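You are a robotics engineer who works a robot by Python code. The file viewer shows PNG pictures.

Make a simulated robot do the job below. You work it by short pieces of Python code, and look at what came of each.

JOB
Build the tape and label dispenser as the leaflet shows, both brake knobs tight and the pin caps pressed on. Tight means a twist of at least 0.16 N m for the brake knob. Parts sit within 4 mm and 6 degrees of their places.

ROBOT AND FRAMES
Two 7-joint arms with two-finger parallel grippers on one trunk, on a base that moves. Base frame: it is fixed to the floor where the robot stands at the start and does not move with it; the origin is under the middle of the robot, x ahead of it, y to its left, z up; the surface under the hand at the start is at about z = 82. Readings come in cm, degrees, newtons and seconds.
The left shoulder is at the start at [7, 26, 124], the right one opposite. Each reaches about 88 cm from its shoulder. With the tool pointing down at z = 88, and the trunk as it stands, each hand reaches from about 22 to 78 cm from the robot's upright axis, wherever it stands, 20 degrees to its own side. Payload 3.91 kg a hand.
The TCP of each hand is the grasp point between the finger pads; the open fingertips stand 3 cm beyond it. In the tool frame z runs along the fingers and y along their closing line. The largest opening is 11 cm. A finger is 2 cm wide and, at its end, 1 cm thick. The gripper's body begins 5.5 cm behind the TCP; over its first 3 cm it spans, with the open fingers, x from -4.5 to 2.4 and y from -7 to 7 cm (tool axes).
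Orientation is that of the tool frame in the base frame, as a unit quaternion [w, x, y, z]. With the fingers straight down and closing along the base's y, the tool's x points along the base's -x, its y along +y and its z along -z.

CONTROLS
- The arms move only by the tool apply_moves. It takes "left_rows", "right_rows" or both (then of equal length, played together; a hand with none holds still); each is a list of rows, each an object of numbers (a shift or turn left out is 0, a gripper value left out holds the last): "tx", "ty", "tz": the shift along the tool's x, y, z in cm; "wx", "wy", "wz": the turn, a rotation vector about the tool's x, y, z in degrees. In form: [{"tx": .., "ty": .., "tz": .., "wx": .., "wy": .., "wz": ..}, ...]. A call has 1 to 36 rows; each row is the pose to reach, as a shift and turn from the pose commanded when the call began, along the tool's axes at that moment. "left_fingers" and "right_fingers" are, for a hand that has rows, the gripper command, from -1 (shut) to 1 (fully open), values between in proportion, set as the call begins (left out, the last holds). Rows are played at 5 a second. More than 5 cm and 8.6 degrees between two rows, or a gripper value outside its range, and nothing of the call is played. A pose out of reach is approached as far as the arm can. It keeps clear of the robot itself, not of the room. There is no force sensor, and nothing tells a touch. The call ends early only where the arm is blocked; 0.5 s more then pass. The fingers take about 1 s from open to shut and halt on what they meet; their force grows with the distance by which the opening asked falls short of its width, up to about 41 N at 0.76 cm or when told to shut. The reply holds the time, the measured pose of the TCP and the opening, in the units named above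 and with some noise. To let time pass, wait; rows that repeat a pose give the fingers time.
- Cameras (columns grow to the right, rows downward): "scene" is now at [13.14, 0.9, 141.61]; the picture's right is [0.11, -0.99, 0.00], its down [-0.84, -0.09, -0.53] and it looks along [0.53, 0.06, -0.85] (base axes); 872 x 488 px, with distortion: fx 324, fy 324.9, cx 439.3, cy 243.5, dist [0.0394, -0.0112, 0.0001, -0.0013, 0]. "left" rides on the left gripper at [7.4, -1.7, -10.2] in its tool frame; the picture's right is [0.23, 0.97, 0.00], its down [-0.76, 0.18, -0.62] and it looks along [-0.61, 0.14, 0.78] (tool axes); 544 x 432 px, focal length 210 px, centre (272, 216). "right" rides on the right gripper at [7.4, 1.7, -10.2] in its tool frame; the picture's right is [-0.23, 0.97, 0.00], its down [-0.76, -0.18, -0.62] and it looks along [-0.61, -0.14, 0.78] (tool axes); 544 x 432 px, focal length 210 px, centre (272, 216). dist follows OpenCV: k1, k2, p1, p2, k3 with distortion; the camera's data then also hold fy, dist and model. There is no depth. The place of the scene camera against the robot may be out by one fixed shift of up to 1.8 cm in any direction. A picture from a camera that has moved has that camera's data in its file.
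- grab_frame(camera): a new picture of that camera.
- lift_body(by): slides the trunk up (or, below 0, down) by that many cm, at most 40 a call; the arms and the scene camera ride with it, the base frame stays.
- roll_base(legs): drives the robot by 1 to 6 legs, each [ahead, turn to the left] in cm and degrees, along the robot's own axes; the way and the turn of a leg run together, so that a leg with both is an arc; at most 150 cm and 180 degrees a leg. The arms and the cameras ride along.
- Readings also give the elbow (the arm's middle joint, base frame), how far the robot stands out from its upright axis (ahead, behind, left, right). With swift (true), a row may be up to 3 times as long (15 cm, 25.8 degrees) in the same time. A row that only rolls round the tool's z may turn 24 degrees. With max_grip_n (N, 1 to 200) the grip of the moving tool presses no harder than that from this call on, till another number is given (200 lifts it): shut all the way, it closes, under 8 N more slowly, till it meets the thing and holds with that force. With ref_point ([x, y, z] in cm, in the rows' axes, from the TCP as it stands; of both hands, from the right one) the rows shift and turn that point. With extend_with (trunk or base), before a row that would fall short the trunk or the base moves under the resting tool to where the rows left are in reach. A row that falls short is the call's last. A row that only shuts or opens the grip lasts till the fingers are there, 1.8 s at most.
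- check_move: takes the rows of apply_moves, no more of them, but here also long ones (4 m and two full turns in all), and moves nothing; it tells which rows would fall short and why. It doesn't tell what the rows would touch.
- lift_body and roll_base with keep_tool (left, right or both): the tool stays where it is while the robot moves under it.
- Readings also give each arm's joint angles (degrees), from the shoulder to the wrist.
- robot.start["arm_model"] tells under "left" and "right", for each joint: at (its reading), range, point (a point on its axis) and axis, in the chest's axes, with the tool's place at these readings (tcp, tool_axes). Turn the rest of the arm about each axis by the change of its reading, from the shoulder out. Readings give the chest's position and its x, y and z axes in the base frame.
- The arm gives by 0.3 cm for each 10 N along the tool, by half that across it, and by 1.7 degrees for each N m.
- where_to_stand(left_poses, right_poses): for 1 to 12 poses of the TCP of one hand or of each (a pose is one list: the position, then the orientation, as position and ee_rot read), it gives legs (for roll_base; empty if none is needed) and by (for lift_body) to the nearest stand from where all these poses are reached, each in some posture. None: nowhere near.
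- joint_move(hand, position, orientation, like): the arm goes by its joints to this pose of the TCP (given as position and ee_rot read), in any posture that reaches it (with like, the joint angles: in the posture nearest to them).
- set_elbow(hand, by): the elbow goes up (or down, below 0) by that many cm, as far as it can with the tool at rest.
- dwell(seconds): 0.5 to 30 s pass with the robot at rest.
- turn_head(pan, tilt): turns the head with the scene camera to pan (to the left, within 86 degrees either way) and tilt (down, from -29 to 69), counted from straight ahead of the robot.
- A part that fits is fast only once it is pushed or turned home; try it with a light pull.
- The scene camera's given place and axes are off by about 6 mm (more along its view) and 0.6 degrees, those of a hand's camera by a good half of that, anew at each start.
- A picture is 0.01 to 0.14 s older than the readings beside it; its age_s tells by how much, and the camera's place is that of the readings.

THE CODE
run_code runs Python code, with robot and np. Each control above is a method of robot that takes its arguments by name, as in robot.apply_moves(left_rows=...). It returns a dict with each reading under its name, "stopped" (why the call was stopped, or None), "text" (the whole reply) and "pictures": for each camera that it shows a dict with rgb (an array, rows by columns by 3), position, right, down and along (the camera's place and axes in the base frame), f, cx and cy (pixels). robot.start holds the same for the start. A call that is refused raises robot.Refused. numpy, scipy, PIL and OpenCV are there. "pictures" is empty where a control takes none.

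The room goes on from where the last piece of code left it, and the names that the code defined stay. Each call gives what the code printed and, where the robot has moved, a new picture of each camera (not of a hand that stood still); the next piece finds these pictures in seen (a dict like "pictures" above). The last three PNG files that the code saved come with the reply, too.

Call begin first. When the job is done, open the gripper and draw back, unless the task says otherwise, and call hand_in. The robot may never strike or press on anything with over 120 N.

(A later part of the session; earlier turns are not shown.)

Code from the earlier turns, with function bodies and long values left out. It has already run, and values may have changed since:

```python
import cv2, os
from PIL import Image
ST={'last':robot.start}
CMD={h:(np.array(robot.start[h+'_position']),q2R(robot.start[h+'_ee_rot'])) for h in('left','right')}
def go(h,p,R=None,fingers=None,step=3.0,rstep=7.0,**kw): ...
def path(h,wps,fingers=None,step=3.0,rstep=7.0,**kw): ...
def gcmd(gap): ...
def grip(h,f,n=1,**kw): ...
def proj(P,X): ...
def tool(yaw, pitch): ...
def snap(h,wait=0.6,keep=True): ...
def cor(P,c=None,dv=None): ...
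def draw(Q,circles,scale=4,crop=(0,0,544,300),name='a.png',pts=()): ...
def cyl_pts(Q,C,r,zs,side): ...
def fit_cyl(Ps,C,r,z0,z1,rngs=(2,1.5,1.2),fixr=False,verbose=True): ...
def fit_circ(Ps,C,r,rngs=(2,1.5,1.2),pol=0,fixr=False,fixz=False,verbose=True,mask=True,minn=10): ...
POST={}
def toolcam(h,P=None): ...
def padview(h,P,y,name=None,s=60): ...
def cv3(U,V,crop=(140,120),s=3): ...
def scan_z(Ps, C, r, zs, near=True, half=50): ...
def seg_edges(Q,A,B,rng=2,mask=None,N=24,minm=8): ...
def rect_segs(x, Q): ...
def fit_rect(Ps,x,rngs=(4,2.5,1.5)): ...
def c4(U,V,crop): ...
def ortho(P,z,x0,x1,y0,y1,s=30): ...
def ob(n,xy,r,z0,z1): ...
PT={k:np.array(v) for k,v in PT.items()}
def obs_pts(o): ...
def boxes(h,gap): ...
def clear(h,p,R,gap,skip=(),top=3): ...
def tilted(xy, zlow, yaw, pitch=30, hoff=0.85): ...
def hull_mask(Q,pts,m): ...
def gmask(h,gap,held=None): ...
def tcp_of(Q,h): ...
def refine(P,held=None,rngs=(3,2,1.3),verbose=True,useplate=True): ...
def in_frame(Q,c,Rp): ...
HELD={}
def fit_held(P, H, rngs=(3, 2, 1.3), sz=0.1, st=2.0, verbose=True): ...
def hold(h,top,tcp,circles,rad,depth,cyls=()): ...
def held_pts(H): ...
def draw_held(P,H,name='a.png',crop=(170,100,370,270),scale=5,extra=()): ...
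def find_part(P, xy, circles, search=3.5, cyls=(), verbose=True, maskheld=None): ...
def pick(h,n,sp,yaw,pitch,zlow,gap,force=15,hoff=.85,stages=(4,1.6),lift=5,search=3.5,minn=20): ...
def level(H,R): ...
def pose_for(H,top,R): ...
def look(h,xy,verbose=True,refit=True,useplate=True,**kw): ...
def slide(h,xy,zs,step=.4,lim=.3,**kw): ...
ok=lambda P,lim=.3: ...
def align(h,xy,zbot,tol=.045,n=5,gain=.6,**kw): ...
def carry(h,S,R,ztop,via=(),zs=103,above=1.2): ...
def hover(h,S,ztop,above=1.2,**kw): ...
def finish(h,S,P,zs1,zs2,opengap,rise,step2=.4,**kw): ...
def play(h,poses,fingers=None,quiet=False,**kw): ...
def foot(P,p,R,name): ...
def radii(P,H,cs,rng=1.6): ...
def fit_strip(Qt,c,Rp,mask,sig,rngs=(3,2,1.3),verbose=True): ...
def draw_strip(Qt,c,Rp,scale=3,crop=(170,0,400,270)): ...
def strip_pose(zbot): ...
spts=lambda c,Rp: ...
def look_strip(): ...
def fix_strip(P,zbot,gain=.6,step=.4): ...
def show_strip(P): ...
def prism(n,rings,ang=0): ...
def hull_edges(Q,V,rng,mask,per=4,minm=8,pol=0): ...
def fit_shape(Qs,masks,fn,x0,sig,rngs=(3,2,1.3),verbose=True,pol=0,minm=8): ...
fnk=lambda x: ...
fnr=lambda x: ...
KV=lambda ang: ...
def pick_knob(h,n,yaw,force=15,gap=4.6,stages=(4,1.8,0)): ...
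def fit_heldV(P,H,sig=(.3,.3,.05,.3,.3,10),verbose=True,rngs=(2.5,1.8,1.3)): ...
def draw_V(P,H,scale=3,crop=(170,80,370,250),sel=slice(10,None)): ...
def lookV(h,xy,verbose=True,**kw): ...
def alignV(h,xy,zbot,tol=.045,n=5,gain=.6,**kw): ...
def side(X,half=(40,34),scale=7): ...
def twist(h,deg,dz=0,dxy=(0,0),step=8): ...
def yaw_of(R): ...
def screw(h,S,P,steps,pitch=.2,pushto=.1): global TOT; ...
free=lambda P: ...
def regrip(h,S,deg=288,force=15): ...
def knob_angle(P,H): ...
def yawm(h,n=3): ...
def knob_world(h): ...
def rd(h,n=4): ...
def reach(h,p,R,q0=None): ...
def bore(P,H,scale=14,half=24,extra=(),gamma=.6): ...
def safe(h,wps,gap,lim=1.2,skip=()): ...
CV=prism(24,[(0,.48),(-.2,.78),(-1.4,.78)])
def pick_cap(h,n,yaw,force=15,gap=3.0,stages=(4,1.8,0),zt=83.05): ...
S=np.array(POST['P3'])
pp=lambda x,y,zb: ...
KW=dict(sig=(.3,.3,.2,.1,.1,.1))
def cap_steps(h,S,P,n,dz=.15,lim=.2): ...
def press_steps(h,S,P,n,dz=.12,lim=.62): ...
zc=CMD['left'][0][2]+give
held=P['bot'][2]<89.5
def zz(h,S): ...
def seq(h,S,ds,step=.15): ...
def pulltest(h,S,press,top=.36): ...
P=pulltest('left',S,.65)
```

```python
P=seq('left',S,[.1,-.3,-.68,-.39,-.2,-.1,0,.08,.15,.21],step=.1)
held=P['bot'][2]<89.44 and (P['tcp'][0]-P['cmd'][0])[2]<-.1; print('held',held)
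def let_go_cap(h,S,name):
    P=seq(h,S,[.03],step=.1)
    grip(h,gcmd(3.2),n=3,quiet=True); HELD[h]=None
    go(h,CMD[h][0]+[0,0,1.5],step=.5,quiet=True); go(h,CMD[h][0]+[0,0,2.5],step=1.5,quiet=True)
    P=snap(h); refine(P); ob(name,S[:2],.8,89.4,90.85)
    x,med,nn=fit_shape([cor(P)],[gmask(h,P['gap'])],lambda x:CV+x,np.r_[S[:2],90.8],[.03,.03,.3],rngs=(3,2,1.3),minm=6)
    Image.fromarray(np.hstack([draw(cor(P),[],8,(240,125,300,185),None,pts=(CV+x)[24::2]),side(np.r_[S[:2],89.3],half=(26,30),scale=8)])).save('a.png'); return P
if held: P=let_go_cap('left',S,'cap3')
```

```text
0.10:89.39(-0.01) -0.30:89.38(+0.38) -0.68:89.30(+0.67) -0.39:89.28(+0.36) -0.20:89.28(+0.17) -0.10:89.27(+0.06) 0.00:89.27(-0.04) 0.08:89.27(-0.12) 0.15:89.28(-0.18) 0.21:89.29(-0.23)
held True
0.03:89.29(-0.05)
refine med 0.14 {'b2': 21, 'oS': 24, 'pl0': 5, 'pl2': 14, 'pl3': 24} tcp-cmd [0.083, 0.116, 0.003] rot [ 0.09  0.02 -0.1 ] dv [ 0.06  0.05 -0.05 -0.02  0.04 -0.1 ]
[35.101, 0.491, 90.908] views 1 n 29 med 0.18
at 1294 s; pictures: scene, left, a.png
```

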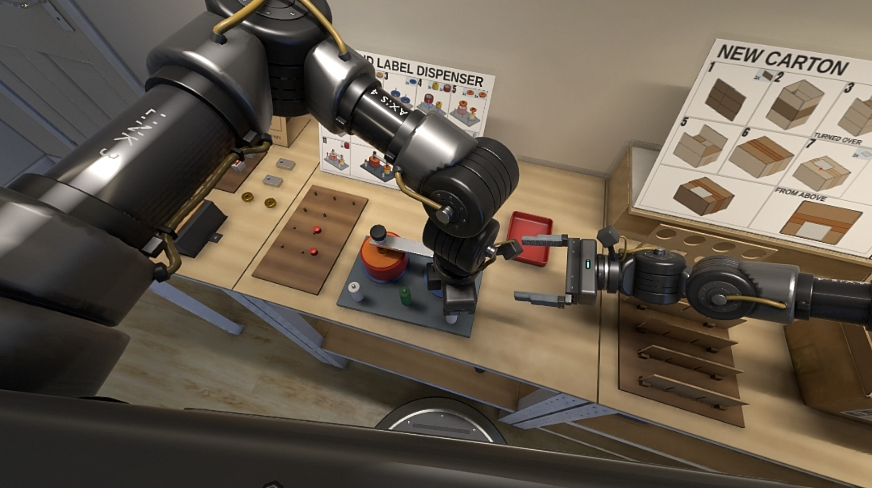

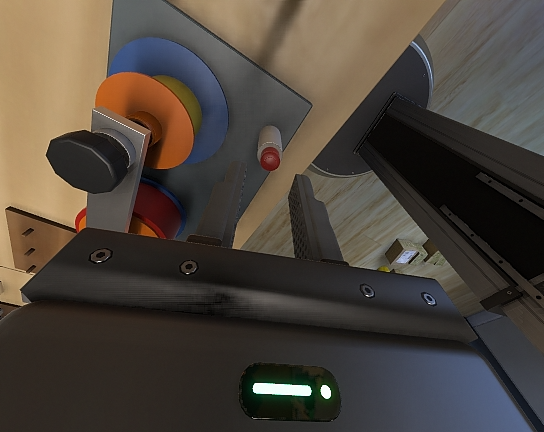

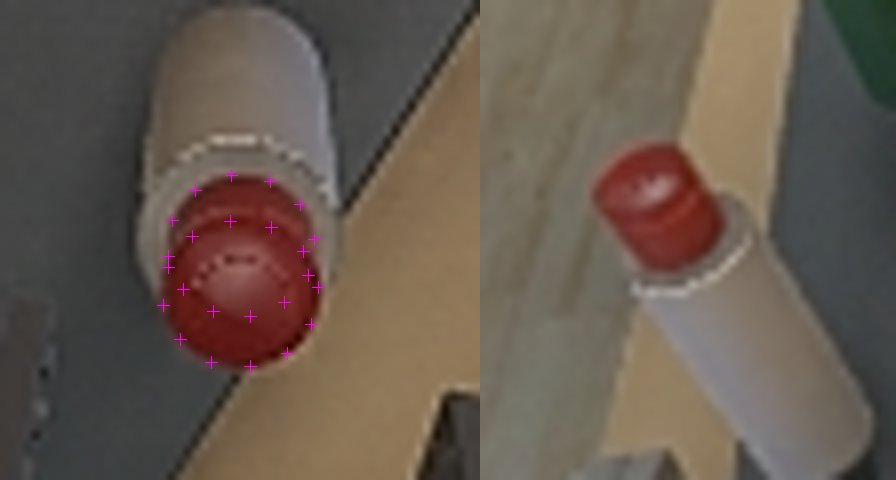

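```python
R=tool(100,0)
wps=[(np.array([35.3,1,98.]),R),(np.array([36.5,10,98.5]),R),(np.array([39,25,98.5]),R),(np.r_[PT['r3'],96],R),(np.r_[PT['r3'],91.5],R)]
safe('left',wps,3.2); path('left',wps,step=3)
P=pick_cap('left','r3',100)
```

```text
least clearance (3.14, 'cap3', 'tip')
every row is in reach
left pos [48.   33.6  91.38] err [ 0.01  0.08 -0.12] roterr [-0.09  0.07 -0.02] gap 3.16 t 1297.6
[47.841, 33.513] views 1 n 29 med 0.09
  off [-0.11  0.03 -0.13]
[47.984, 33.557] views 1 n 29 med 0.14
  off [ 0.01  0.1  -0.07]
[47.91, 33.589] views 1 n 29 med 0.14
  off [-0.03  0.06  0.02]
left pos [47.92 33.43 85.91] err [-0.06 -0.03 -0.21] roterr [-0.09  0.07 -0.02] gap 1.48 t 1304.4
[-0.007, 0.017, 0.002, -0.001, 0.0, 0.0] views 1 n 11 med 0.14
gap 1.48 [-0.08  0.01  1.94] [-0.1   0.01  1.94]
at 1307 s; pictures: scene, left, a.png
```

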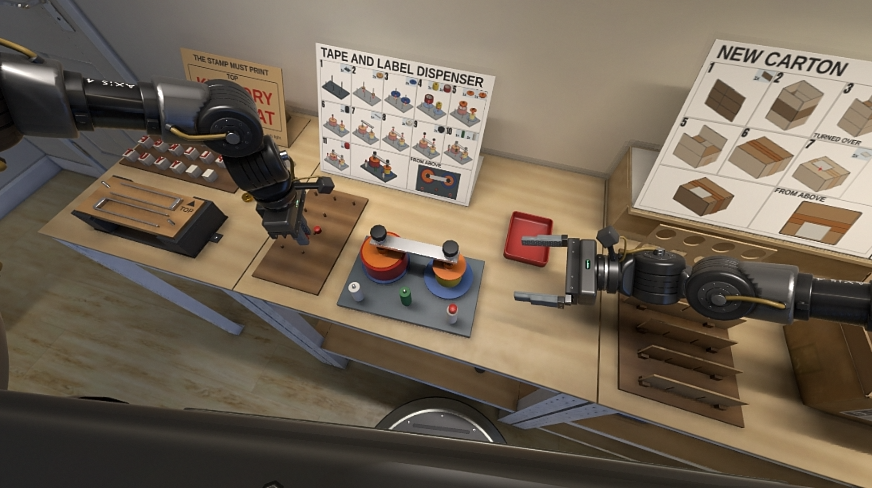

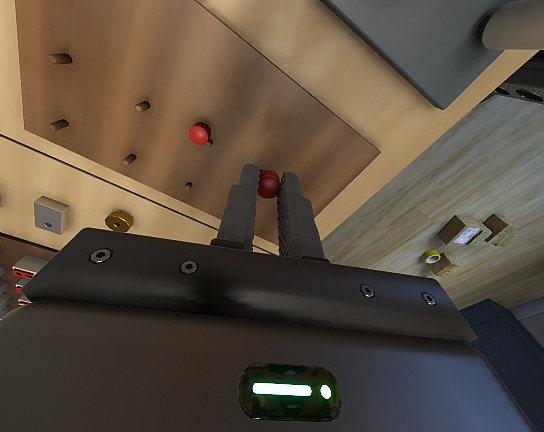

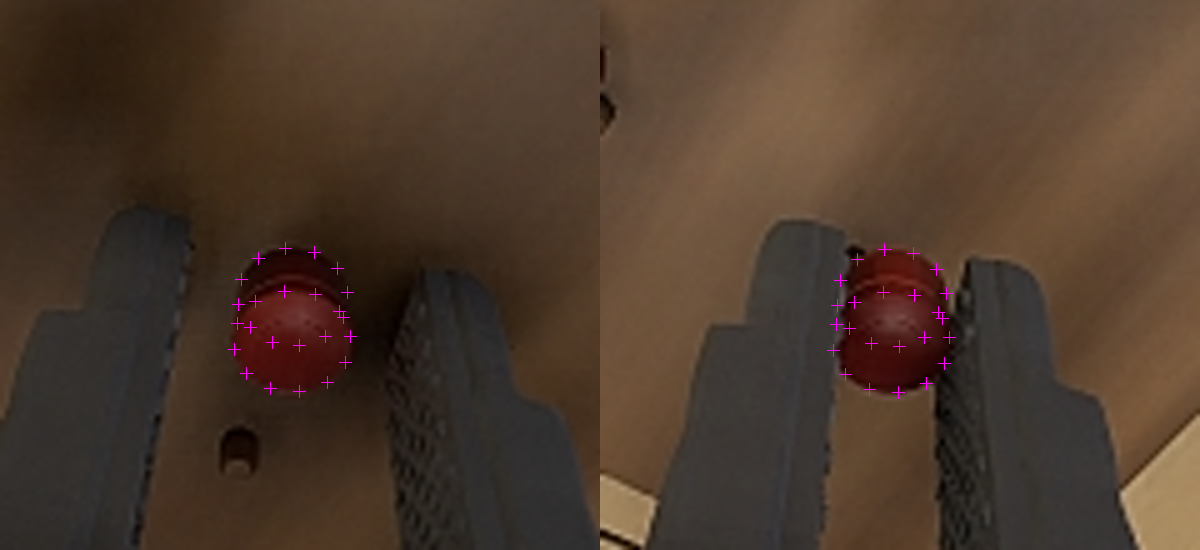

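```python
S=np.array(POST['P2'])
H=HELD['left']; R=level(H,tool(100,0)); pp=lambda x,y,zb: np.array([x,y,zb+1.4])-R@H['c']
wps=[(pp(47,32,96),R),(pp(39,24,96),R),(pp(37.5,15,95),R),(pp(S[0],S[1],94.5),R),(pp(S[0],S[1],93.2),R)]
safe('left',wps,1.6); print(clear('left',pp(S[0],S[1],89.4),R,3.2,skip=['P2','P2c','rol2']))
path('left',wps,step=2.5); print(ST['last']['left_joint angles'])
P=alignV('left',S,93.2,n=2,tol=.08,**KW); refine(P,held_pts(H))
def two_view(P,H):
    Pr=snap('right',keep=False); refine(Pr); p,R=P['tcp']; top=p+R@H['c']
    ml=cv2.erode(gmask('left',P['gap']),np.ones((5,5),np.uint8)); mr=gmask('right',Pr['gap'])
    x,med,nn=fit_shape([cor(P),cor(Pr)],[ml,mr],lambda x:CV+x,top,[.3,.3,.3],rngs=(2,1.5,1.3),minm=6)
    u,v=proj(cor(Pr),top)[0].astype(int)
    a=draw(cor(Pr),[(np.r_[S[:2],89.4],1.08),(np.r_[S[:2],90.25],.25)],10,(u-22,v-14,u+22,v+46),None,pts=(CV+x)[24::3])
    print('c now',H['c'],'two views',R.T@(x-p)); return R.T@(x-p),a
c2,a=two_view(P,H)
Image.fromarray(np.hstack([draw(cor(P),[(np.r_[S[:2],89.4],1.08),(np.r_[S[:2],90.25],.25)],10,(240,135,300,195),None),a])).save('a.png')
```

```text
least clearance (3.27, 'P2', 'tip')
every row is in reach
[(1.88, 'knob1', 'body'), (3.05, 'Rd', 'tip'), (3.11, 'strip6', 'finger')]
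left pos [37.91 10.18 96.45] err [ 0.02  0.04 -0.09] roterr [ 0.04  0.1  -0.02] gap 1.48 t 1310.8
[93.2, 11.7, -112.9, 123.5, -69.4, -9.3, -60.6]
  bot z 93.12 xy [0.017, 0.076] tilt [0.09 0.01] slip [ 0.03 -0.03  0.08 -0.  ] med 0.14 tcp-cmd [ 0.02  0.08 -0.08] yawlag -0.09 gap 1.48
refine med 0.11 {'b2': 10, 'oS': 8, 'oL': 18, 'pl2': 13} tcp-cmd [0.022, 0.076, -0.083] rot [-0.01  0.09 -0.09] dv [ 0.02  0.03 -0.05  0.    0.02 -0.01]
refine med 0.19 {'b2': 24, 'oS': 28, 'oL': 14, 'pl0': 30, 'pl2': 10, 'pl3': 30} tcp-cmd [-0.036, -0.114, -0.06] rot [ 0.02  0.04 -0.03] dv [-0.06  0.01 -0.02  0.03  0.07 -0.09]
[37.887, 10.265, 94.595] views 2 n 39 med 0.19
c now [-0.08  0.01  1.94] two views [-0.05  0.01  1.86]
at 1312 s; pictures: scene, left, a.png
```

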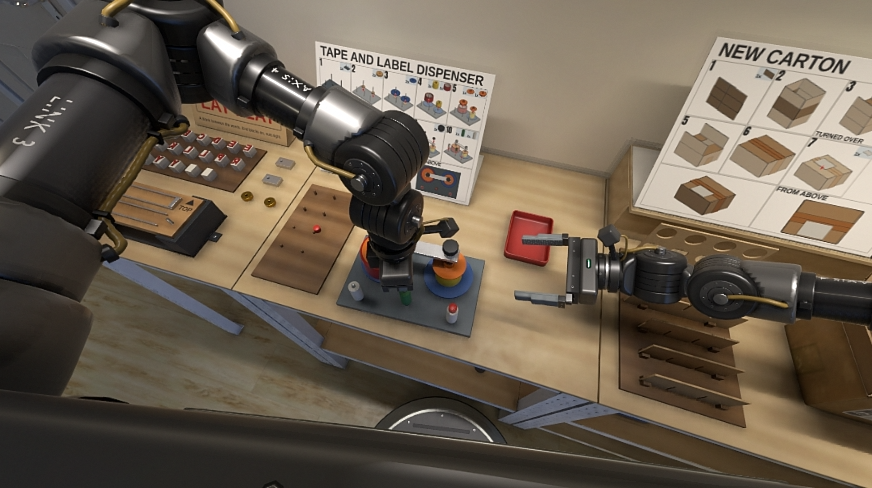

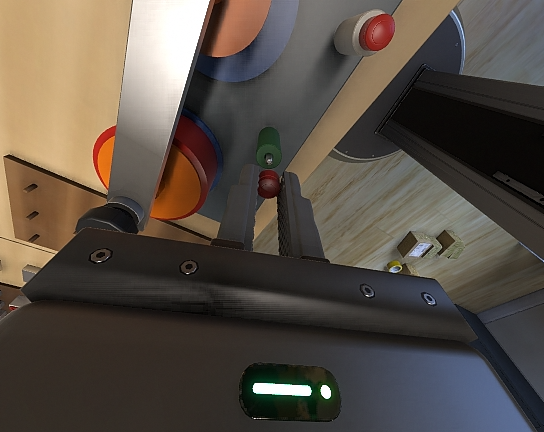

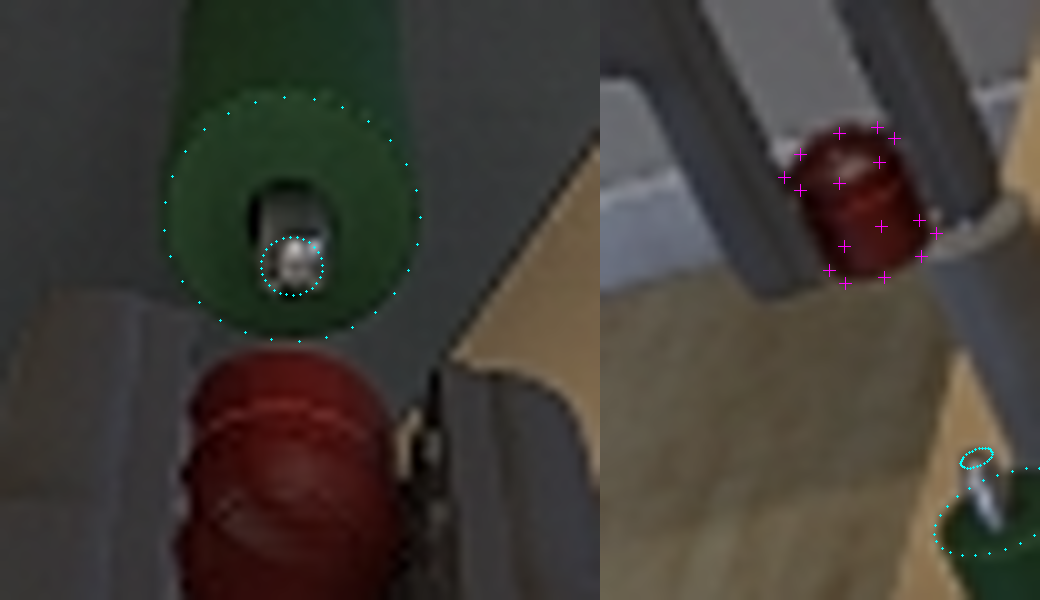

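```python
HELD['left']=dict(HELD['left'],c=c2)
go('left',CMD['left'][0]+[0,0,-2.2],step=.6,quiet=True); P=alignV('left',S,91.0,n=2,tol=.06,**KW)
go('left',CMD['left'][0]+[0,0,-.45],step=.25,quiet=True); P=alignV('left',S,90.5,tol=.03,**KW)
P=cap_steps('left',S,P,8,lim=.17)
```

```text
bot z 90.95 xy [0.065, 0.082] tilt [0.07 0.04] slip [ 0.01 -0.03  0.03 -0.  ] med 0.13 tcp-cmd [ 0.07  0.11 -0.13] yawlag -0.15 gap 1.48
  bot z 91.10 xy [-0.026, 0.016] tilt [0.04 0.06] slip [-0.   -0.02  0.03  0.  ] med 0.07 tcp-cmd [ 0.01  0.1  -0.  ] yawlag -0.03 gap 1.48
  bot z 90.59 xy [0.022, 0.004] tilt [ 0.12 -0.04] slip [ 0.02 -0.04  0.04 -0.  ] med 0.09 tcp-cmd [ 0.07  0.08 -0.07] yawlag -0.08 gap 1.48
  bot z 90.47 xy [-0.061, -0.043] tilt [ 0.11 -0.11] slip [ 0.01 -0.03  0.03  0.  ] med 0.06 tcp-cmd [-0.01  0.03 -0.04] yawlag -0.11 gap 1.48
  bot z 90.36 xy [-0.055, -0.028] tilt [-0.02  0.03] slip [ 0.01 -0.04  0.03  0.  ] med 0.04 tcp-cmd [-0.04  0.03  0.  ] yawlag -0.05 gap 1.48
  bot z 90.19 xy [0.015, 0.012] tilt [0.01 0.02] slip [-0.01 -0.02  0.01  0.  ] med 0.10 tcp-cmd [ 0.    0.06 -0.02] yawlag -0.05 gap 1.48
  bot z 90.06 xy [0.008, 0.01] tilt [ 0.12 -0.  ] slip [ 0.02 -0.04  0.04  0.  ] med 0.10 tcp-cmd [0.01 0.06 0.01] yawlag -0.11 gap 1.48
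  bot z 89.86 xy [0.002, -0.02] tilt [0.06 0.06] slip [ 0.01 -0.04  0.03  0.  ] med 0.07 tcp-cmd [ 0.01  0.04 -0.05] yawlag -0.02 gap 1.48
  bot z 89.72 xy [-0.011, 0.006] tilt [0.   0.08] slip [ 0.02 -0.04  0.03  0.  ] med 0.07 tcp-cmd [-0.01  0.05 -0.04] yawlag -0.08 gap 1.48
  bot z 89.52 xy [-0.008, 0.049] tilt [0.13 0.16] slip [ 0.01 -0.02  0.    0.  ] med 0.09 tcp-cmd [-0.    0.1  -0.09] yawlag -0.05 gap 1.48
  bot z 89.39 xy [0.002, 0.023] tilt [ 0.13 -0.  ] slip [ 0.01 -0.02  0.02  0.  ] med 0.04 tcp-cmd [ 0.    0.09 -0.07] yawlag -0.11 gap 1.48
at 1325 s; pictures: scene, left, a.png
```

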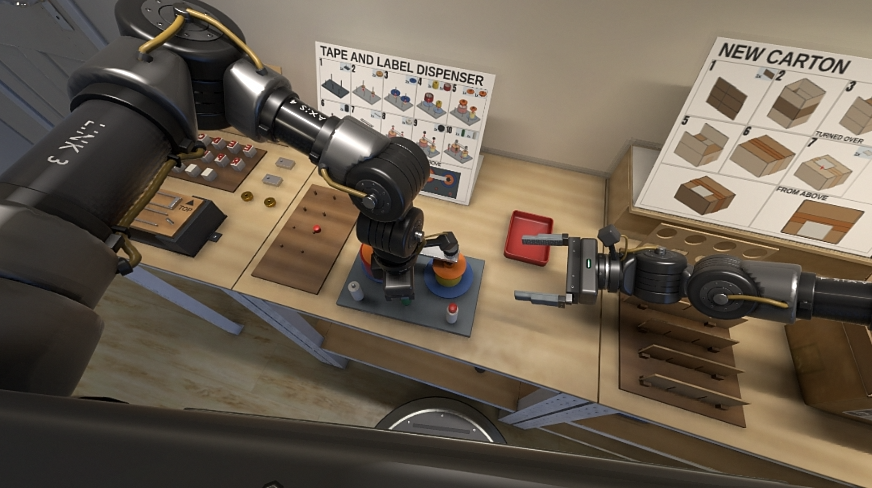

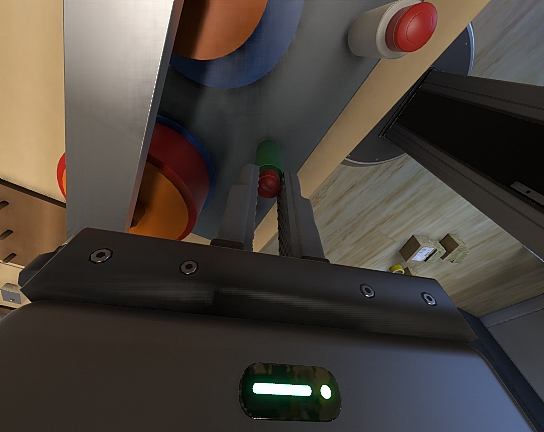

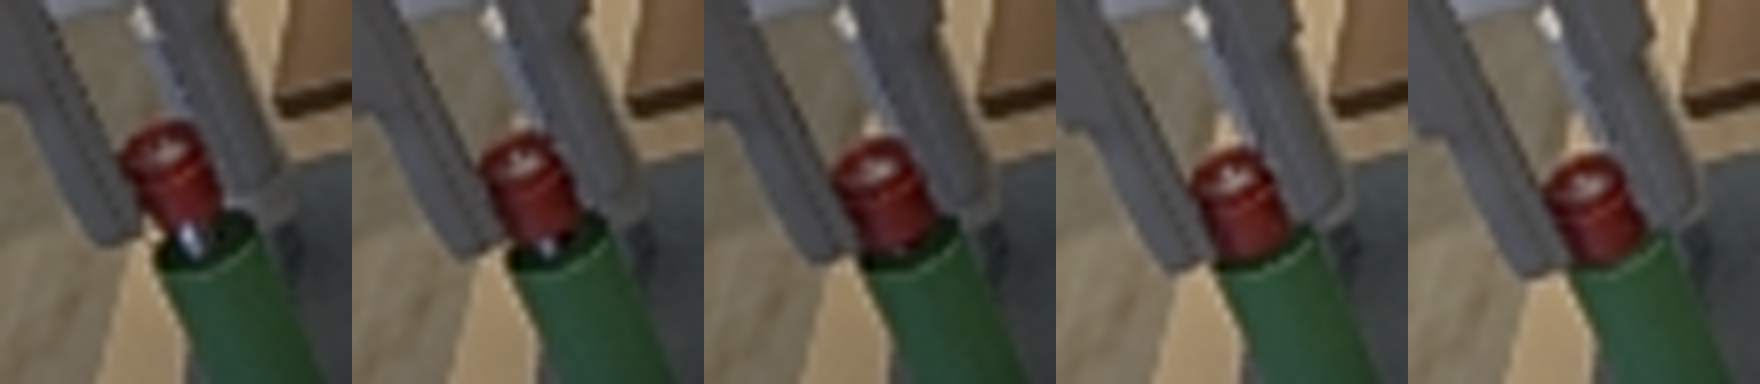

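```python
def press_home(h,S,P):
    global zc
    grip(h,-1,n=2,max_grip_n=41,quiet=True); P=lookV(h,S,**KW)
    zc=P['tcp'][0][2]
    P=seq(h,S,[-.15,-.3,-.5,-.68],step=.1); zc=P['tcp'][0][2]; zb=P['bot'][2]
    P=seq(h,S,[-.39,-.2,-.1,0],step=.1)
    for d in np.arange(.05,.42,.05):
        P=seq(h,S,[d],step=.1); g=(P['tcp'][0]-P['cmd'][0])[2]
        if g<-.16 or P['bot'][2]>zb+.2: break
    held=g<-.16 and P['bot'][2]<zb+.17; print('held',held,'slip',P['slip']); zc=P['tcp'][0][2]
    return held,P
held,P=press_home('left',S,P)
if held: P=let_go_cap('left',S,'cap2')
```

```text
bot z 89.36 xy [-0.001, 0.032] tilt [ 0.13 -0.01] slip [-0.   -0.01 -0.    0.  ] med 0.09 tcp-cmd [-0.   0.1 -0.1] yawlag -0.13 gap 1.49
-0.15:89.41(+0.20) -0.30:89.41(+0.34) -0.50:89.42(+0.56) -0.68:89.41(+0.73)
-0.39:89.41(+0.39) -0.20:89.40(+0.19) -0.10:89.46(+0.14) 0.00:89.45(+0.04)
0.05:89.42(-0.04)
0.10:89.44(-0.07)
0.15:89.45(-0.11)
0.20:89.45(-0.16)
held True slip [-0.   -0.03  0.07]
0.03:89.45(-0.03)
refine med 0.13 {'b2': 10, 'oS': 8, 'oL': 17, 'pl2': 25} tcp-cmd [0.015, 0.085, -0.107] rot [-0.08  0.01 -0.08] dv [-0.    0.02  0.    0.05 -0.02 -0.01]
[37.837, 10.202, 90.898] views 1 n 30 med 0.14
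at 1345 s; pictures: scene, left, a.png
```

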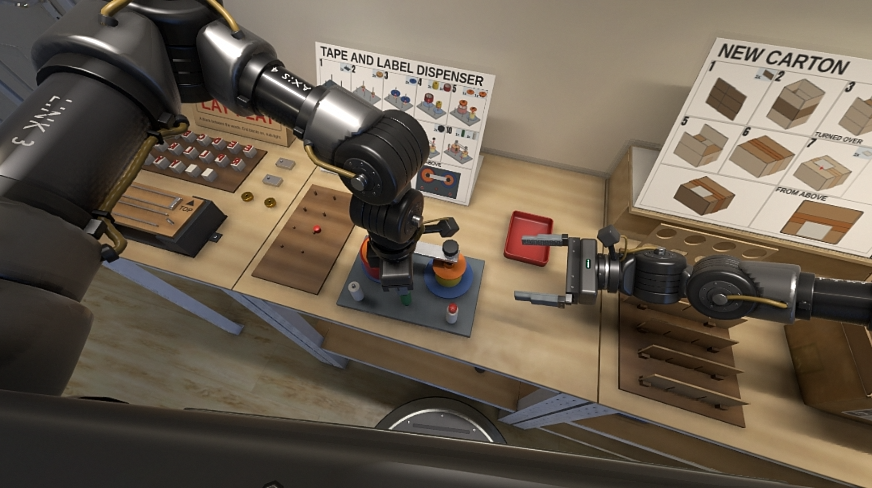

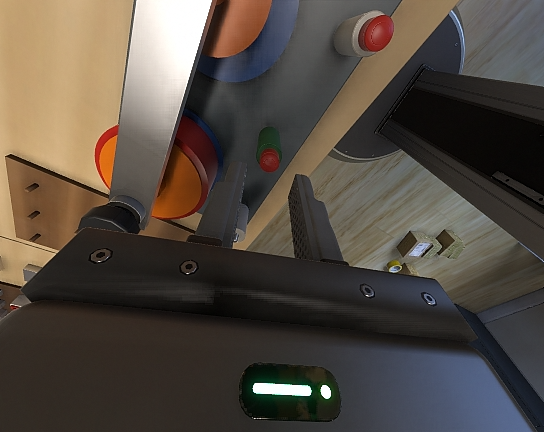

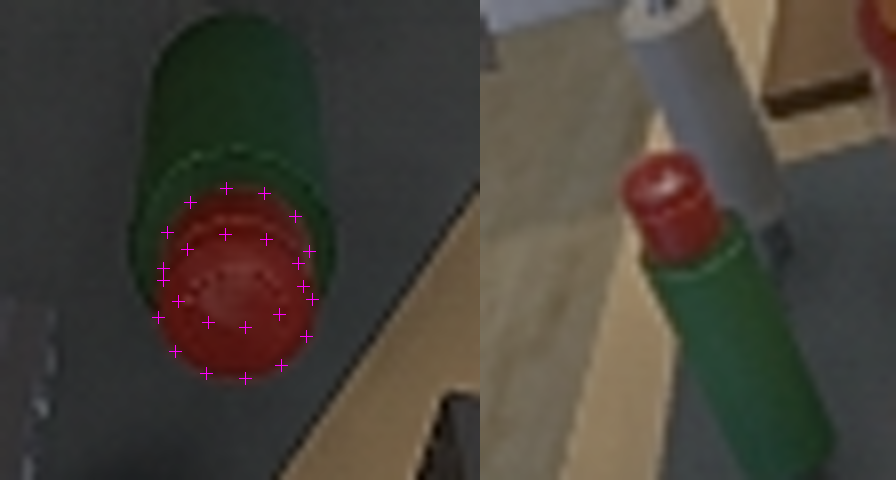

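```python
R=tool(100,0); R2=tool(140,0)
print([(y,clear('left',np.r_[PT['r1'],86.05],tool(y,0),3.0,skip=['r1'],top=1)[0][:2]) for y in range(110,170,10)])
wps=[(np.array([37.5,10.3,98.5]),R),(np.array([37,17,98.5]),R),(np.array([39,26,98.5]),R),(np.r_[PT['r1'],96],R2),(np.r_[PT['r1'],91.5],R2)]
safe('left',wps,3.2); path('left',wps,step=3)
P=pick_cap('left','r1',140)
```

```text
[(110, (0.58, 'peg3')), (120, (0.74, 'peg3')), (130, (0.92, 'peg3')), (140, (1.1, 'peg3')), (150, (1.18, 'peg3')), (160, (0.99, 'peg3'))]
least clearance (3.27, 'cap2', 'tip')
every row is in reach
left pos [53.92 34.54 91.34] err [-0.07  0.01 -0.16] roterr [-0.19 -0.18 -0.24] gap 3.17 t 1348.2
[53.85, 34.535] views 1 n 28 med 0.18
  off [-0.13  0.11 -0.07]
[54.024, 34.523] views 1 n 28 med 0.16
  off [-0.01  0.13 -0.02]
[53.99, 34.45] views 1 n 31 med 0.18
  off [-0.01  0.07 -0.12]
left pos [54.09 34.55 86.  ] err [ 0.05  0.16 -0.07] roterr [-0.07  0.15 -0.13] gap 1.5 t 1355.0
[-0.011, 0.014, 0.0, -0.0, -0.0, 0.0] views 1 n 12 med 0.10
gap 1.5 [-0.02  0.01  1.75] [-0.04  0.01  1.75]
at 1358 s; pictures: scene, left, a.png
```

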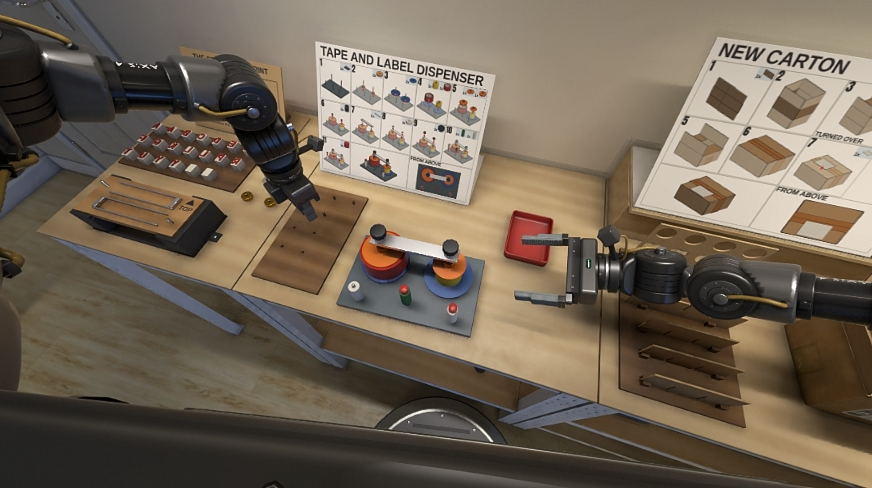

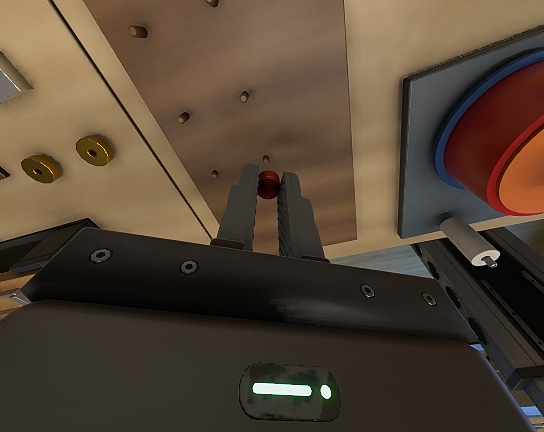

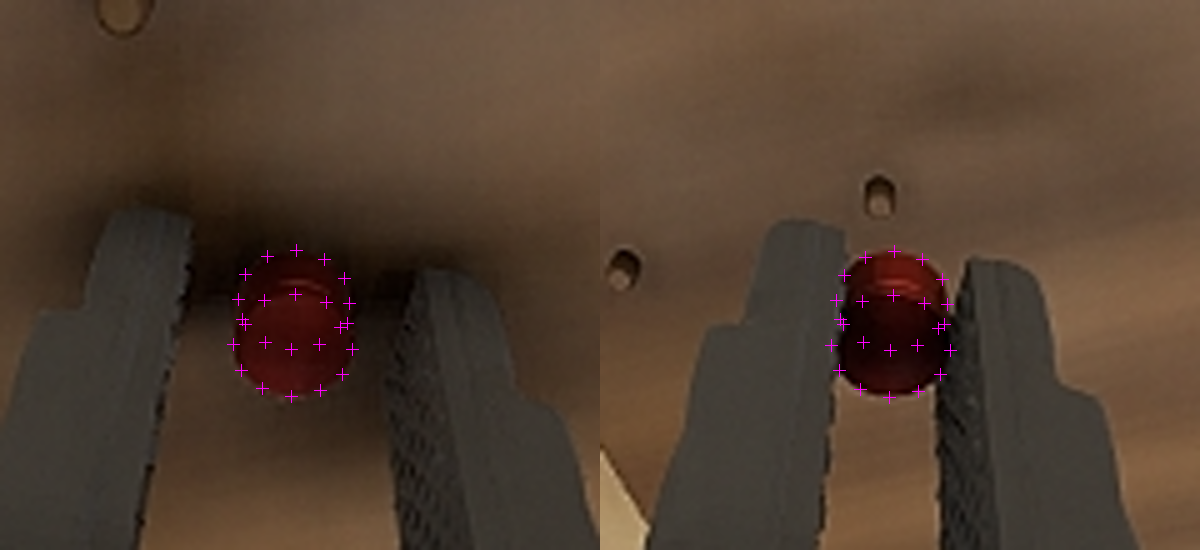

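```python
S=np.array(POST['P1'])
H=HELD['left']; R=level(H,tool(100,0)); pp=lambda x,y,zb: np.array([x,y,zb+1.4])-R@H['c']
wps=[(pp(52,33,96),CMD['left'][1]),(pp(41,27,96),R),(pp(S[0],S[1],94.5),R),(pp(S[0],S[1],93.2),R)]
safe('left',wps,1.6); print(clear('left',pp(S[0],S[1],89.4),R,3.2,skip=['P1','P1c','rol1']))
path('left',wps,step=2.5); print(ST['last']['left_joint angles'])
P=alignV('left',S,93.2,n=2,tol=.08,**KW); refine(P,held_pts(H))
c2,a=two_view(P,H)
Image.fromarray(np.hstack([draw(cor(P),[(np.r_[S[:2],89.4],1.08),(np.r_[S[:2],90.2],.25)],10,(240,135,300,195),None),a])).save('a.png')
```

```text
least clearance (3.09, 'P1', 'tip')
every row is in reach
[(2.12, 'knob1', 'body'), (2.15, 'Rd', 'tip'), (2.68, 'oL', 'tip')]
left pos [37.82 20.31 96.26] err [-0.02  0.04 -0.09] roterr [ 0.05  0.17 -0.1 ] gap 1.5 t 1360.8
[93.8, 28.7, -115.3, 130.5, -69.6, -12.1, -71.3]
  bot z 93.12 xy [-0.032, 0.095] tilt [0.19 0.  ] slip [0.01 0.01 0.03 0.  ] med 0.14 tcp-cmd [-0.02  0.09 -0.08] yawlag -0.16 gap 1.5
  bot z 93.20 xy [0.008, -0.047] tilt [ 0.2  -0.05] slip [0.01 0.01 0.03 0.  ] med 0.13 tcp-cmd [-0.    0.01 -0.05] yawlag -0.13 gap 1.5
refine med 0.07 {'oL': 15, 'pl1': 12, 'pl2': 15} tcp-cmd [-0.001, 0.007, -0.047] rot [ 0.05  0.2  -0.13] dv [-0.02  0.07 -0.04 -0.07 -0.06 -0.01]
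refine med 0.18 {'b2': 24, 'oS': 28, 'oL': 15, 'pl0': 30, 'pl2': 10, 'pl3': 30} tcp-cmd [-0.032, -0.109, -0.063] rot [ 0.02  0.04 -0.04] dv [-0.07  0.01 -0.03  0.03  0.08 -0.09]
[37.846, 20.274, 94.579] views 2 n 30 med 0.14
c now [-0.02  0.01  1.75] two views [-0.06 -0.    1.77]
at 1363 s; pictures: scene, left, a.png
```

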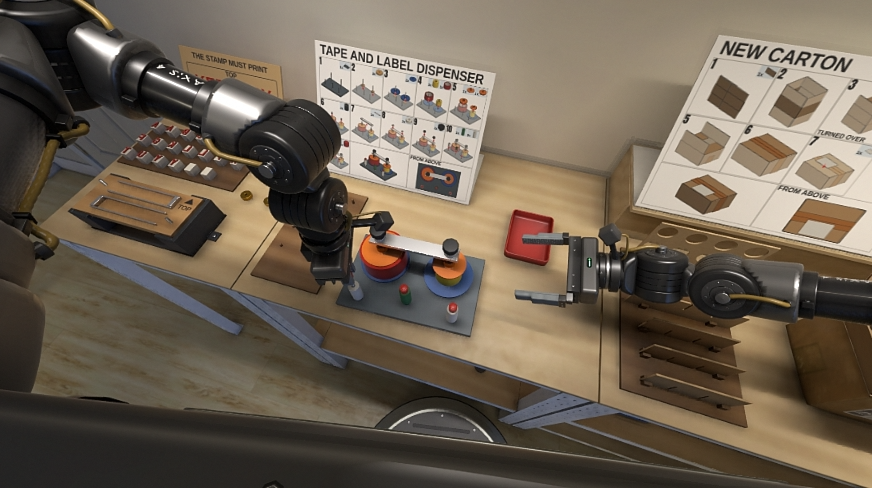

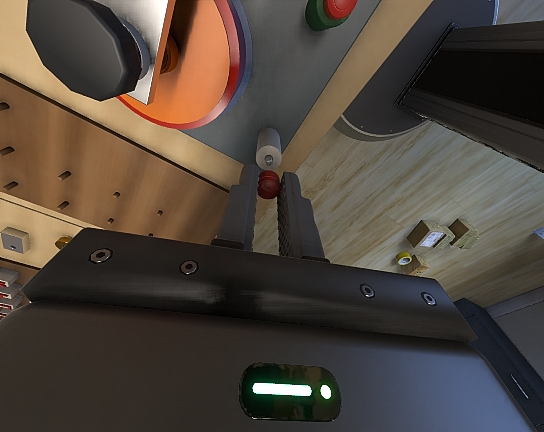

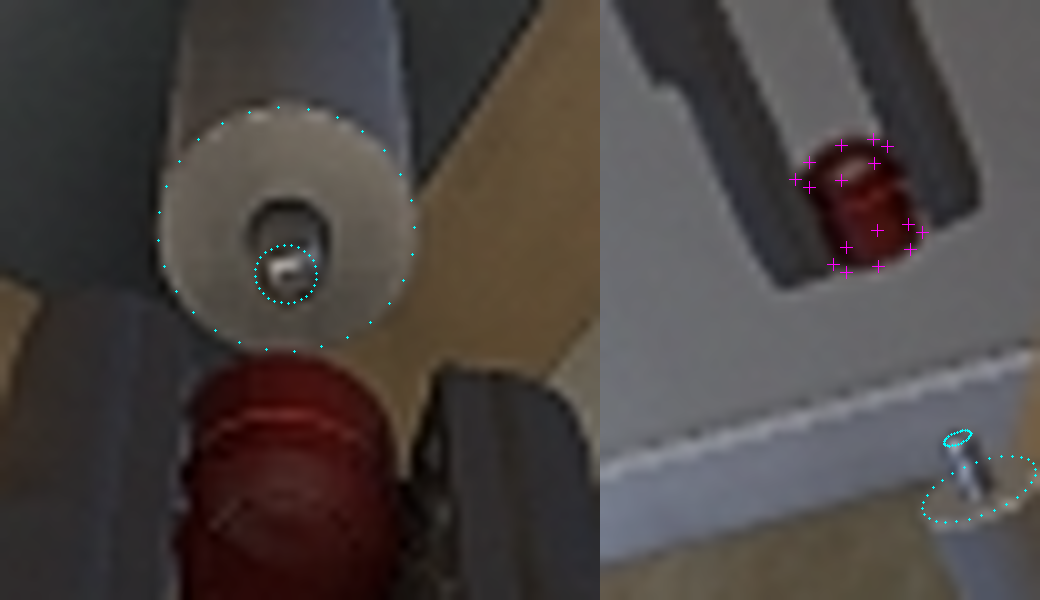

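```python
HELD['left']=dict(HELD['left'],c=np.array([-.045,.005,1.75]))
go('left',CMD['left'][0]+[0,0,-2.2],step=.6,quiet=True); P=alignV('left',S,91.0,n=2,tol=.06,**KW)
go('left',CMD['left'][0]+[0,0,-.45],step=.25,quiet=True); P=alignV('left',S,90.5,tol=.03,**KW)
P=cap_steps('left',S,P,7,lim=.17)
if P['bot'][2]<89.65:
    grip('left',gcmd(2.6),n=3,quiet=True)
    P=snap('left',keep=False); p,R=refine(P,held_pts(HELD['left']))
    x,med,nn=fit_shape([cor(P)],[gmask('left',P['gap'])],lambda x:CV+x,np.r_[S[:2],90.8],[.03,.03,.3],rngs=(3,2,1.3),minm=6)
    go('left',CMD['left'][0]+np.r_[(S[:2]-p[:2])*.5,92.85-p[2]],step=.15,quiet=True)
    grip('left',-1,n=2,max_grip_n=15,quiet=True)
    P=snap('left',keep=False); p,R=refine(P,held_pts(HELD['left']))
    c=R.T@(np.r_[S[:2],90.8]-p); HELD['left']=dict(HELD['left'],c=c); print(c)
    P=lookV('left',S,**KW); Image.fromarray(side(np.r_[S[:2],90.3],half=(22,24),scale=10)).save('b.png')
```

```text
bot z 91.03 xy [-0.021, 0.018] tilt [ 0.22 -0.07] slip [-0.02  0.01 -0.02  0.  ] med 0.15 tcp-cmd [-0.03  0.05 -0.01] yawlag -0.14 gap 1.5
  bot z 90.51 xy [0.006, 0.049] tilt [ 0.28 -0.04] slip [ 0.01 -0.    0.01  0.  ] med 0.10 tcp-cmd [ 0.    0.08 -0.09] yawlag -0.21 gap 1.5
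  bot z 90.51 xy [0.009, 0.055] tilt [ 0.26 -0.05] slip [ 0.01 -0.    0.01  0.  ] med 0.11 tcp-cmd [ 0.01  0.12 -0.09] yawlag -0.19 gap 1.5
  bot z 90.51 xy [0.008, 0.053] tilt [ 0.27 -0.05] slip [ 0.01 -0.    0.01  0.  ] med 0.11 tcp-cmd [ 0.01  0.15 -0.08] yawlag -0.19 gap 1.5
  bot z 90.51 xy [0.008, 0.054] tilt [ 0.27 -0.05] slip [ 0.01 -0.    0.01  0.  ] med 0.11 tcp-cmd [ 0.02  0.18 -0.08] yawlag -0.20 gap 1.5
  bot z 90.47 xy [0.031, -0.055] tilt [ 0.29 -0.04] slip [ 0.02 -0.    0.01 -0.  ] med 0.11 tcp-cmd [ 0.04  0.1  -0.11] yawlag -0.15 gap 1.5
  bot z 90.44 xy [0.033, -0.116] tilt [ 0.26 -0.06] slip [ 0.01  0.    0.01 -0.  ] med 0.09 tcp-cmd [0.06 0.02 0.  ] yawlag -0.07 gap 1.5
  bot z 90.29 xy [-0.022, -0.035] tilt [ 0.28 -0.11] slip [ 0.01  0.01 -0.   -0.  ] med 0.10 tcp-cmd [0.02 0.06 0.01] yawlag -0.13 gap 1.5
  bot z 90.09 xy [-0.001, 0.035] tilt [ 0.23 -0.03] slip [ 0.    0.01 -0.01  0.  ] med 0.09 tcp-cmd [ 0.03  0.12 -0.04] yawlag -0.17 gap 1.5
  bot z 89.96 xy [0.01, 0.027] tilt [ 0.26 -0.07] slip [ 0.    0.01 -0.01 -0.  ] med 0.06 tcp-cmd [ 0.04  0.13 -0.02] yawlag -0.16 gap 1.5
  bot z 89.84 xy [0.02, -0.014] tilt [ 0.2  -0.06] slip [ 0. -0.  0. -0.] med 0.14 tcp-cmd [0.05 0.1  0.01] yawlag -0.11 gap 1.5
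  bot z 89.58 xy [-0.032, -0.011] tilt [ 0.23 -0.15] slip [-0.01 -0.   -0.01  0.  ] med 0.09 tcp-cmd [ 0.01  0.09 -0.1 ] yawlag -0.18 gap 1.5
  bot z 89.50 xy [-0.025, -0.037] tilt [ 0.21 -0.07] slip [-0.01  0.01 -0.02  0.  ] med 0.11 tcp-cmd [ 0.    0.06 -0.03] yawlag -0.12 gap 1.5
refine med 0.12 {'oL': 14, 'pl1': 8, 'pl2': 15} tcp-cmd [0.034, 0.066, -0.047] rot [ 0.02  0.01 -0.1 ] dv [ 0.03 -0.06 -0.01  0.04 -0.03 -0.04]
[37.815, 20.284, 90.799] views 1 n 30 med 0.07
refine med 0.08 {'oL': 14, 'pl1': 10, 'pl2': 15} tcp-cmd [0.04, 0.052, -0.036] rot [ 0.17  0.01 -0.13] dv [-0.02  0.02  0.   -0.09 -0.04 -0.07]
[-0.05  0.01  2.06]
  bot z 89.40 xy [0.001, 0.004] tilt [ 0.01 -0.18] slip [ 0.04 -0.03  0.03 -0.  ] med 0.04 tcp-cmd [ 0.04  0.05 -0.03] yawlag -0.14 gap 1.5
at 1383 s; pictures: scene, left, a.png, b.png
```

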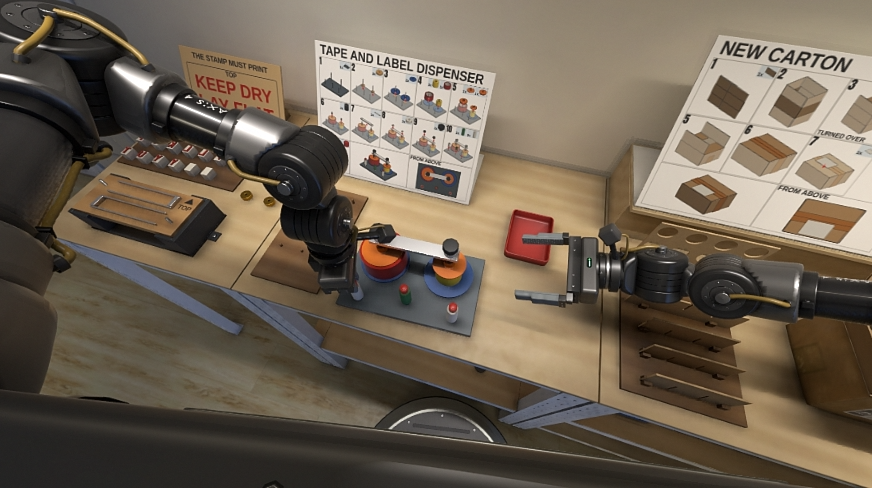

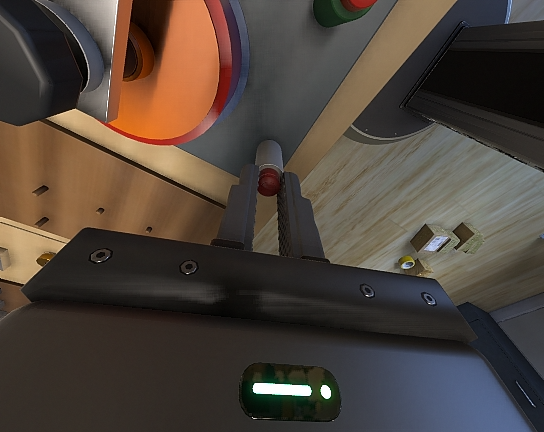

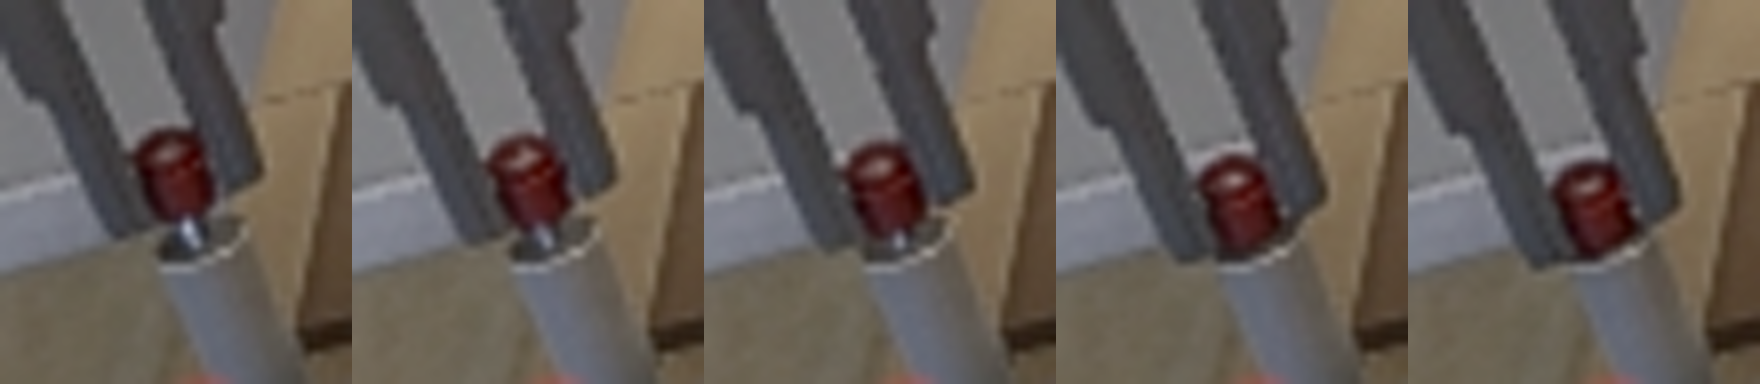

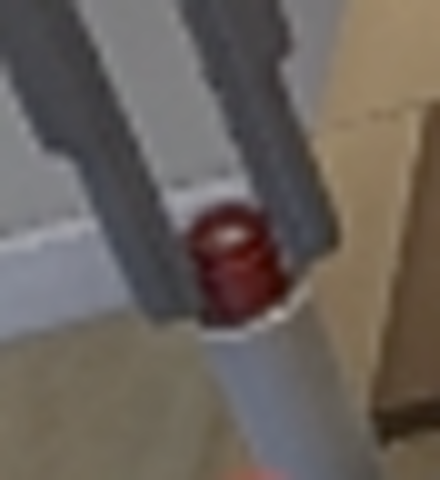

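```python
held,P=press_home('left',S,P)
if held: P=let_go_cap('left',S,'cap1')
```

```text
bot z 89.40 xy [0.004, 0.006] tilt [ 0.04 -0.19] slip [ 0.04 -0.03  0.03  0.  ] med 0.08 tcp-cmd [ 0.05  0.05 -0.03] yawlag -0.13 gap 1.48
-0.15:89.42(+0.16) -0.30:89.42(+0.31) -0.50:89.41(+0.51) -0.68:89.41(+0.69)
-0.39:89.42(+0.39) -0.20:89.42(+0.20) -0.10:89.48(+0.16) 0.00:89.46(+0.04)
0.05:89.46(-0.01)
0.10:89.51(-0.00)
0.15:89.51(-0.05)
0.20:89.51(-0.10)
0.25:89.51(-0.15)
0.30:89.51(-0.20)
held True slip [ 0.03 -0.04  0.03]
0.03:89.51(-0.03)
refine med 0.09 {'oL': 15, 'pl1': 14, 'pl2': 15} tcp-cmd [0.004, 0.091, 0.014] rot [ 0.2   0.03 -0.08] dv [-0.01 -0.05 -0.05  0.08 -0.03 -0.02]
[37.8, 20.277, 90.908] views 1 n 27 med 0.15
at 1405 s; pictures: scene, left, a.png
```

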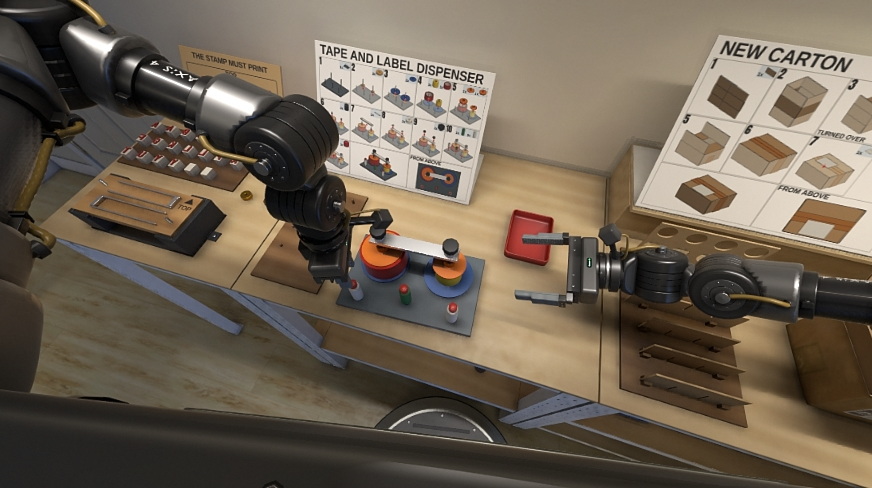

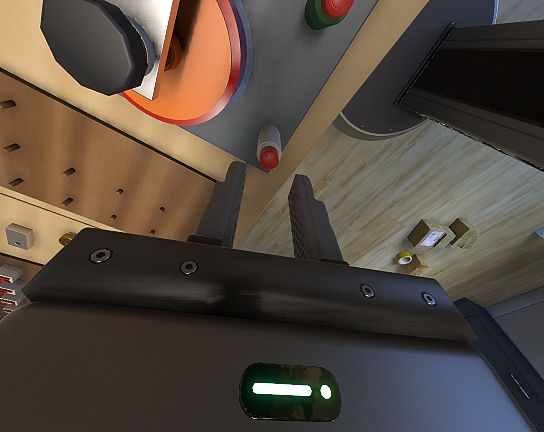

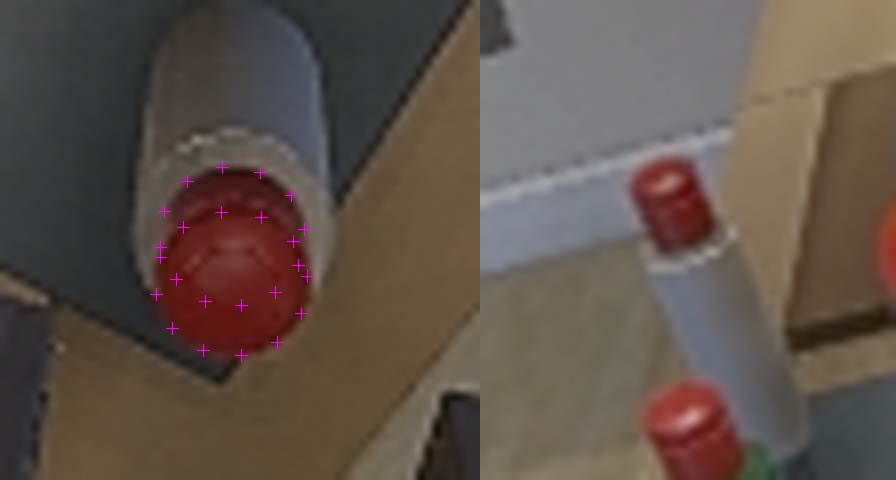

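```python
R=tool(100,0)
wps=[(np.array([38,21,99.]),R),(np.array([42,23,104.]),R),(np.array([47,17,107.]),tool(125,15))]
safe('left',wps,3.2); path('left',wps,fingers=1,step=3)
Pa=snap('left'); refine(Pa); m=gmask('left',Pa['gap'])
for n,a in(('S1',2.),('S2',31.5)):
    fn=lambda x:KV(x[3])+x[:3]
    x,med,nn=fit_shape([cor(Pa)],[m],fn,np.r_[POST[n][:2],96.7,a],[.05,.05,.3,20],rngs=(3,2,1.3))
for n in('P1','P2','P3'):
    x,med,nn=fit_shape([cor(Pa)],[m],lambda x:CV+x,np.r_[POST[n][:2],90.85],[.03,.03,.3],rngs=(3,2,1.3),minm=6)
Image.fromarray(cv2.resize(Pa['rgb'][:290],None,fx=2.5,fy=2.5,interpolation=cv2.INTER_CUBIC)).save('a.png')
wps=[(np.array([58,12,103.]),tool(165,48))]
safe('left',wps,11,lim=3); path('left',wps,step=3)
Pb=snap('left'); Image.fromarray(cv2.resize(Pb['rgb'][:290],None,fx=2.5,fy=2.5,interpolation=cv2.INTER_CUBIC)).save('b.png')
```

```text
least clearance (3.58, 'cap1', 'tip')
every row is in reach
left pos [ 47.04  17.11 106.99] err [ 0.04  0.11 -0.01] roterr [-0.02  0.36 -0.19] gap 10.99 t 1407.2
refine med 0.10 {'b2': 17, 'oS': 19, 'oL': 27, 'pl0': 30, 'pl1': 30, 'pl2': 21, 'pl3': 19} tcp-cmd [0.053, 0.114, -0.049] rot [ 0.1   0.26 -0.19] dv [ 0.05  0.04 -0.11 -0.02  0.   -0.14]
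[46.729, 16.258, 96.688, 0.398] views 1 n 42 med 0.11
[44.805, 1.993, 96.744, 31.477] views 1 n 59 med 0.14
[37.823, 20.288, 90.902] views 1 n 26 med 0.07
[37.862, 10.218, 90.94] views 1 n 23 med 0.12
[35.125, 0.491, 90.911] views 1 n 29 med 0.10
least clearance (6.61, 'knob1', 'tip')
every row is in reach
left pos [ 57.93  12.08 103.09] err [-0.07  0.08  0.09] roterr [ 0.05  0.03 -0.07] gap 10.99 t 1409.8
at 1410 s; pictures: scene, left, a.png, b.png
```

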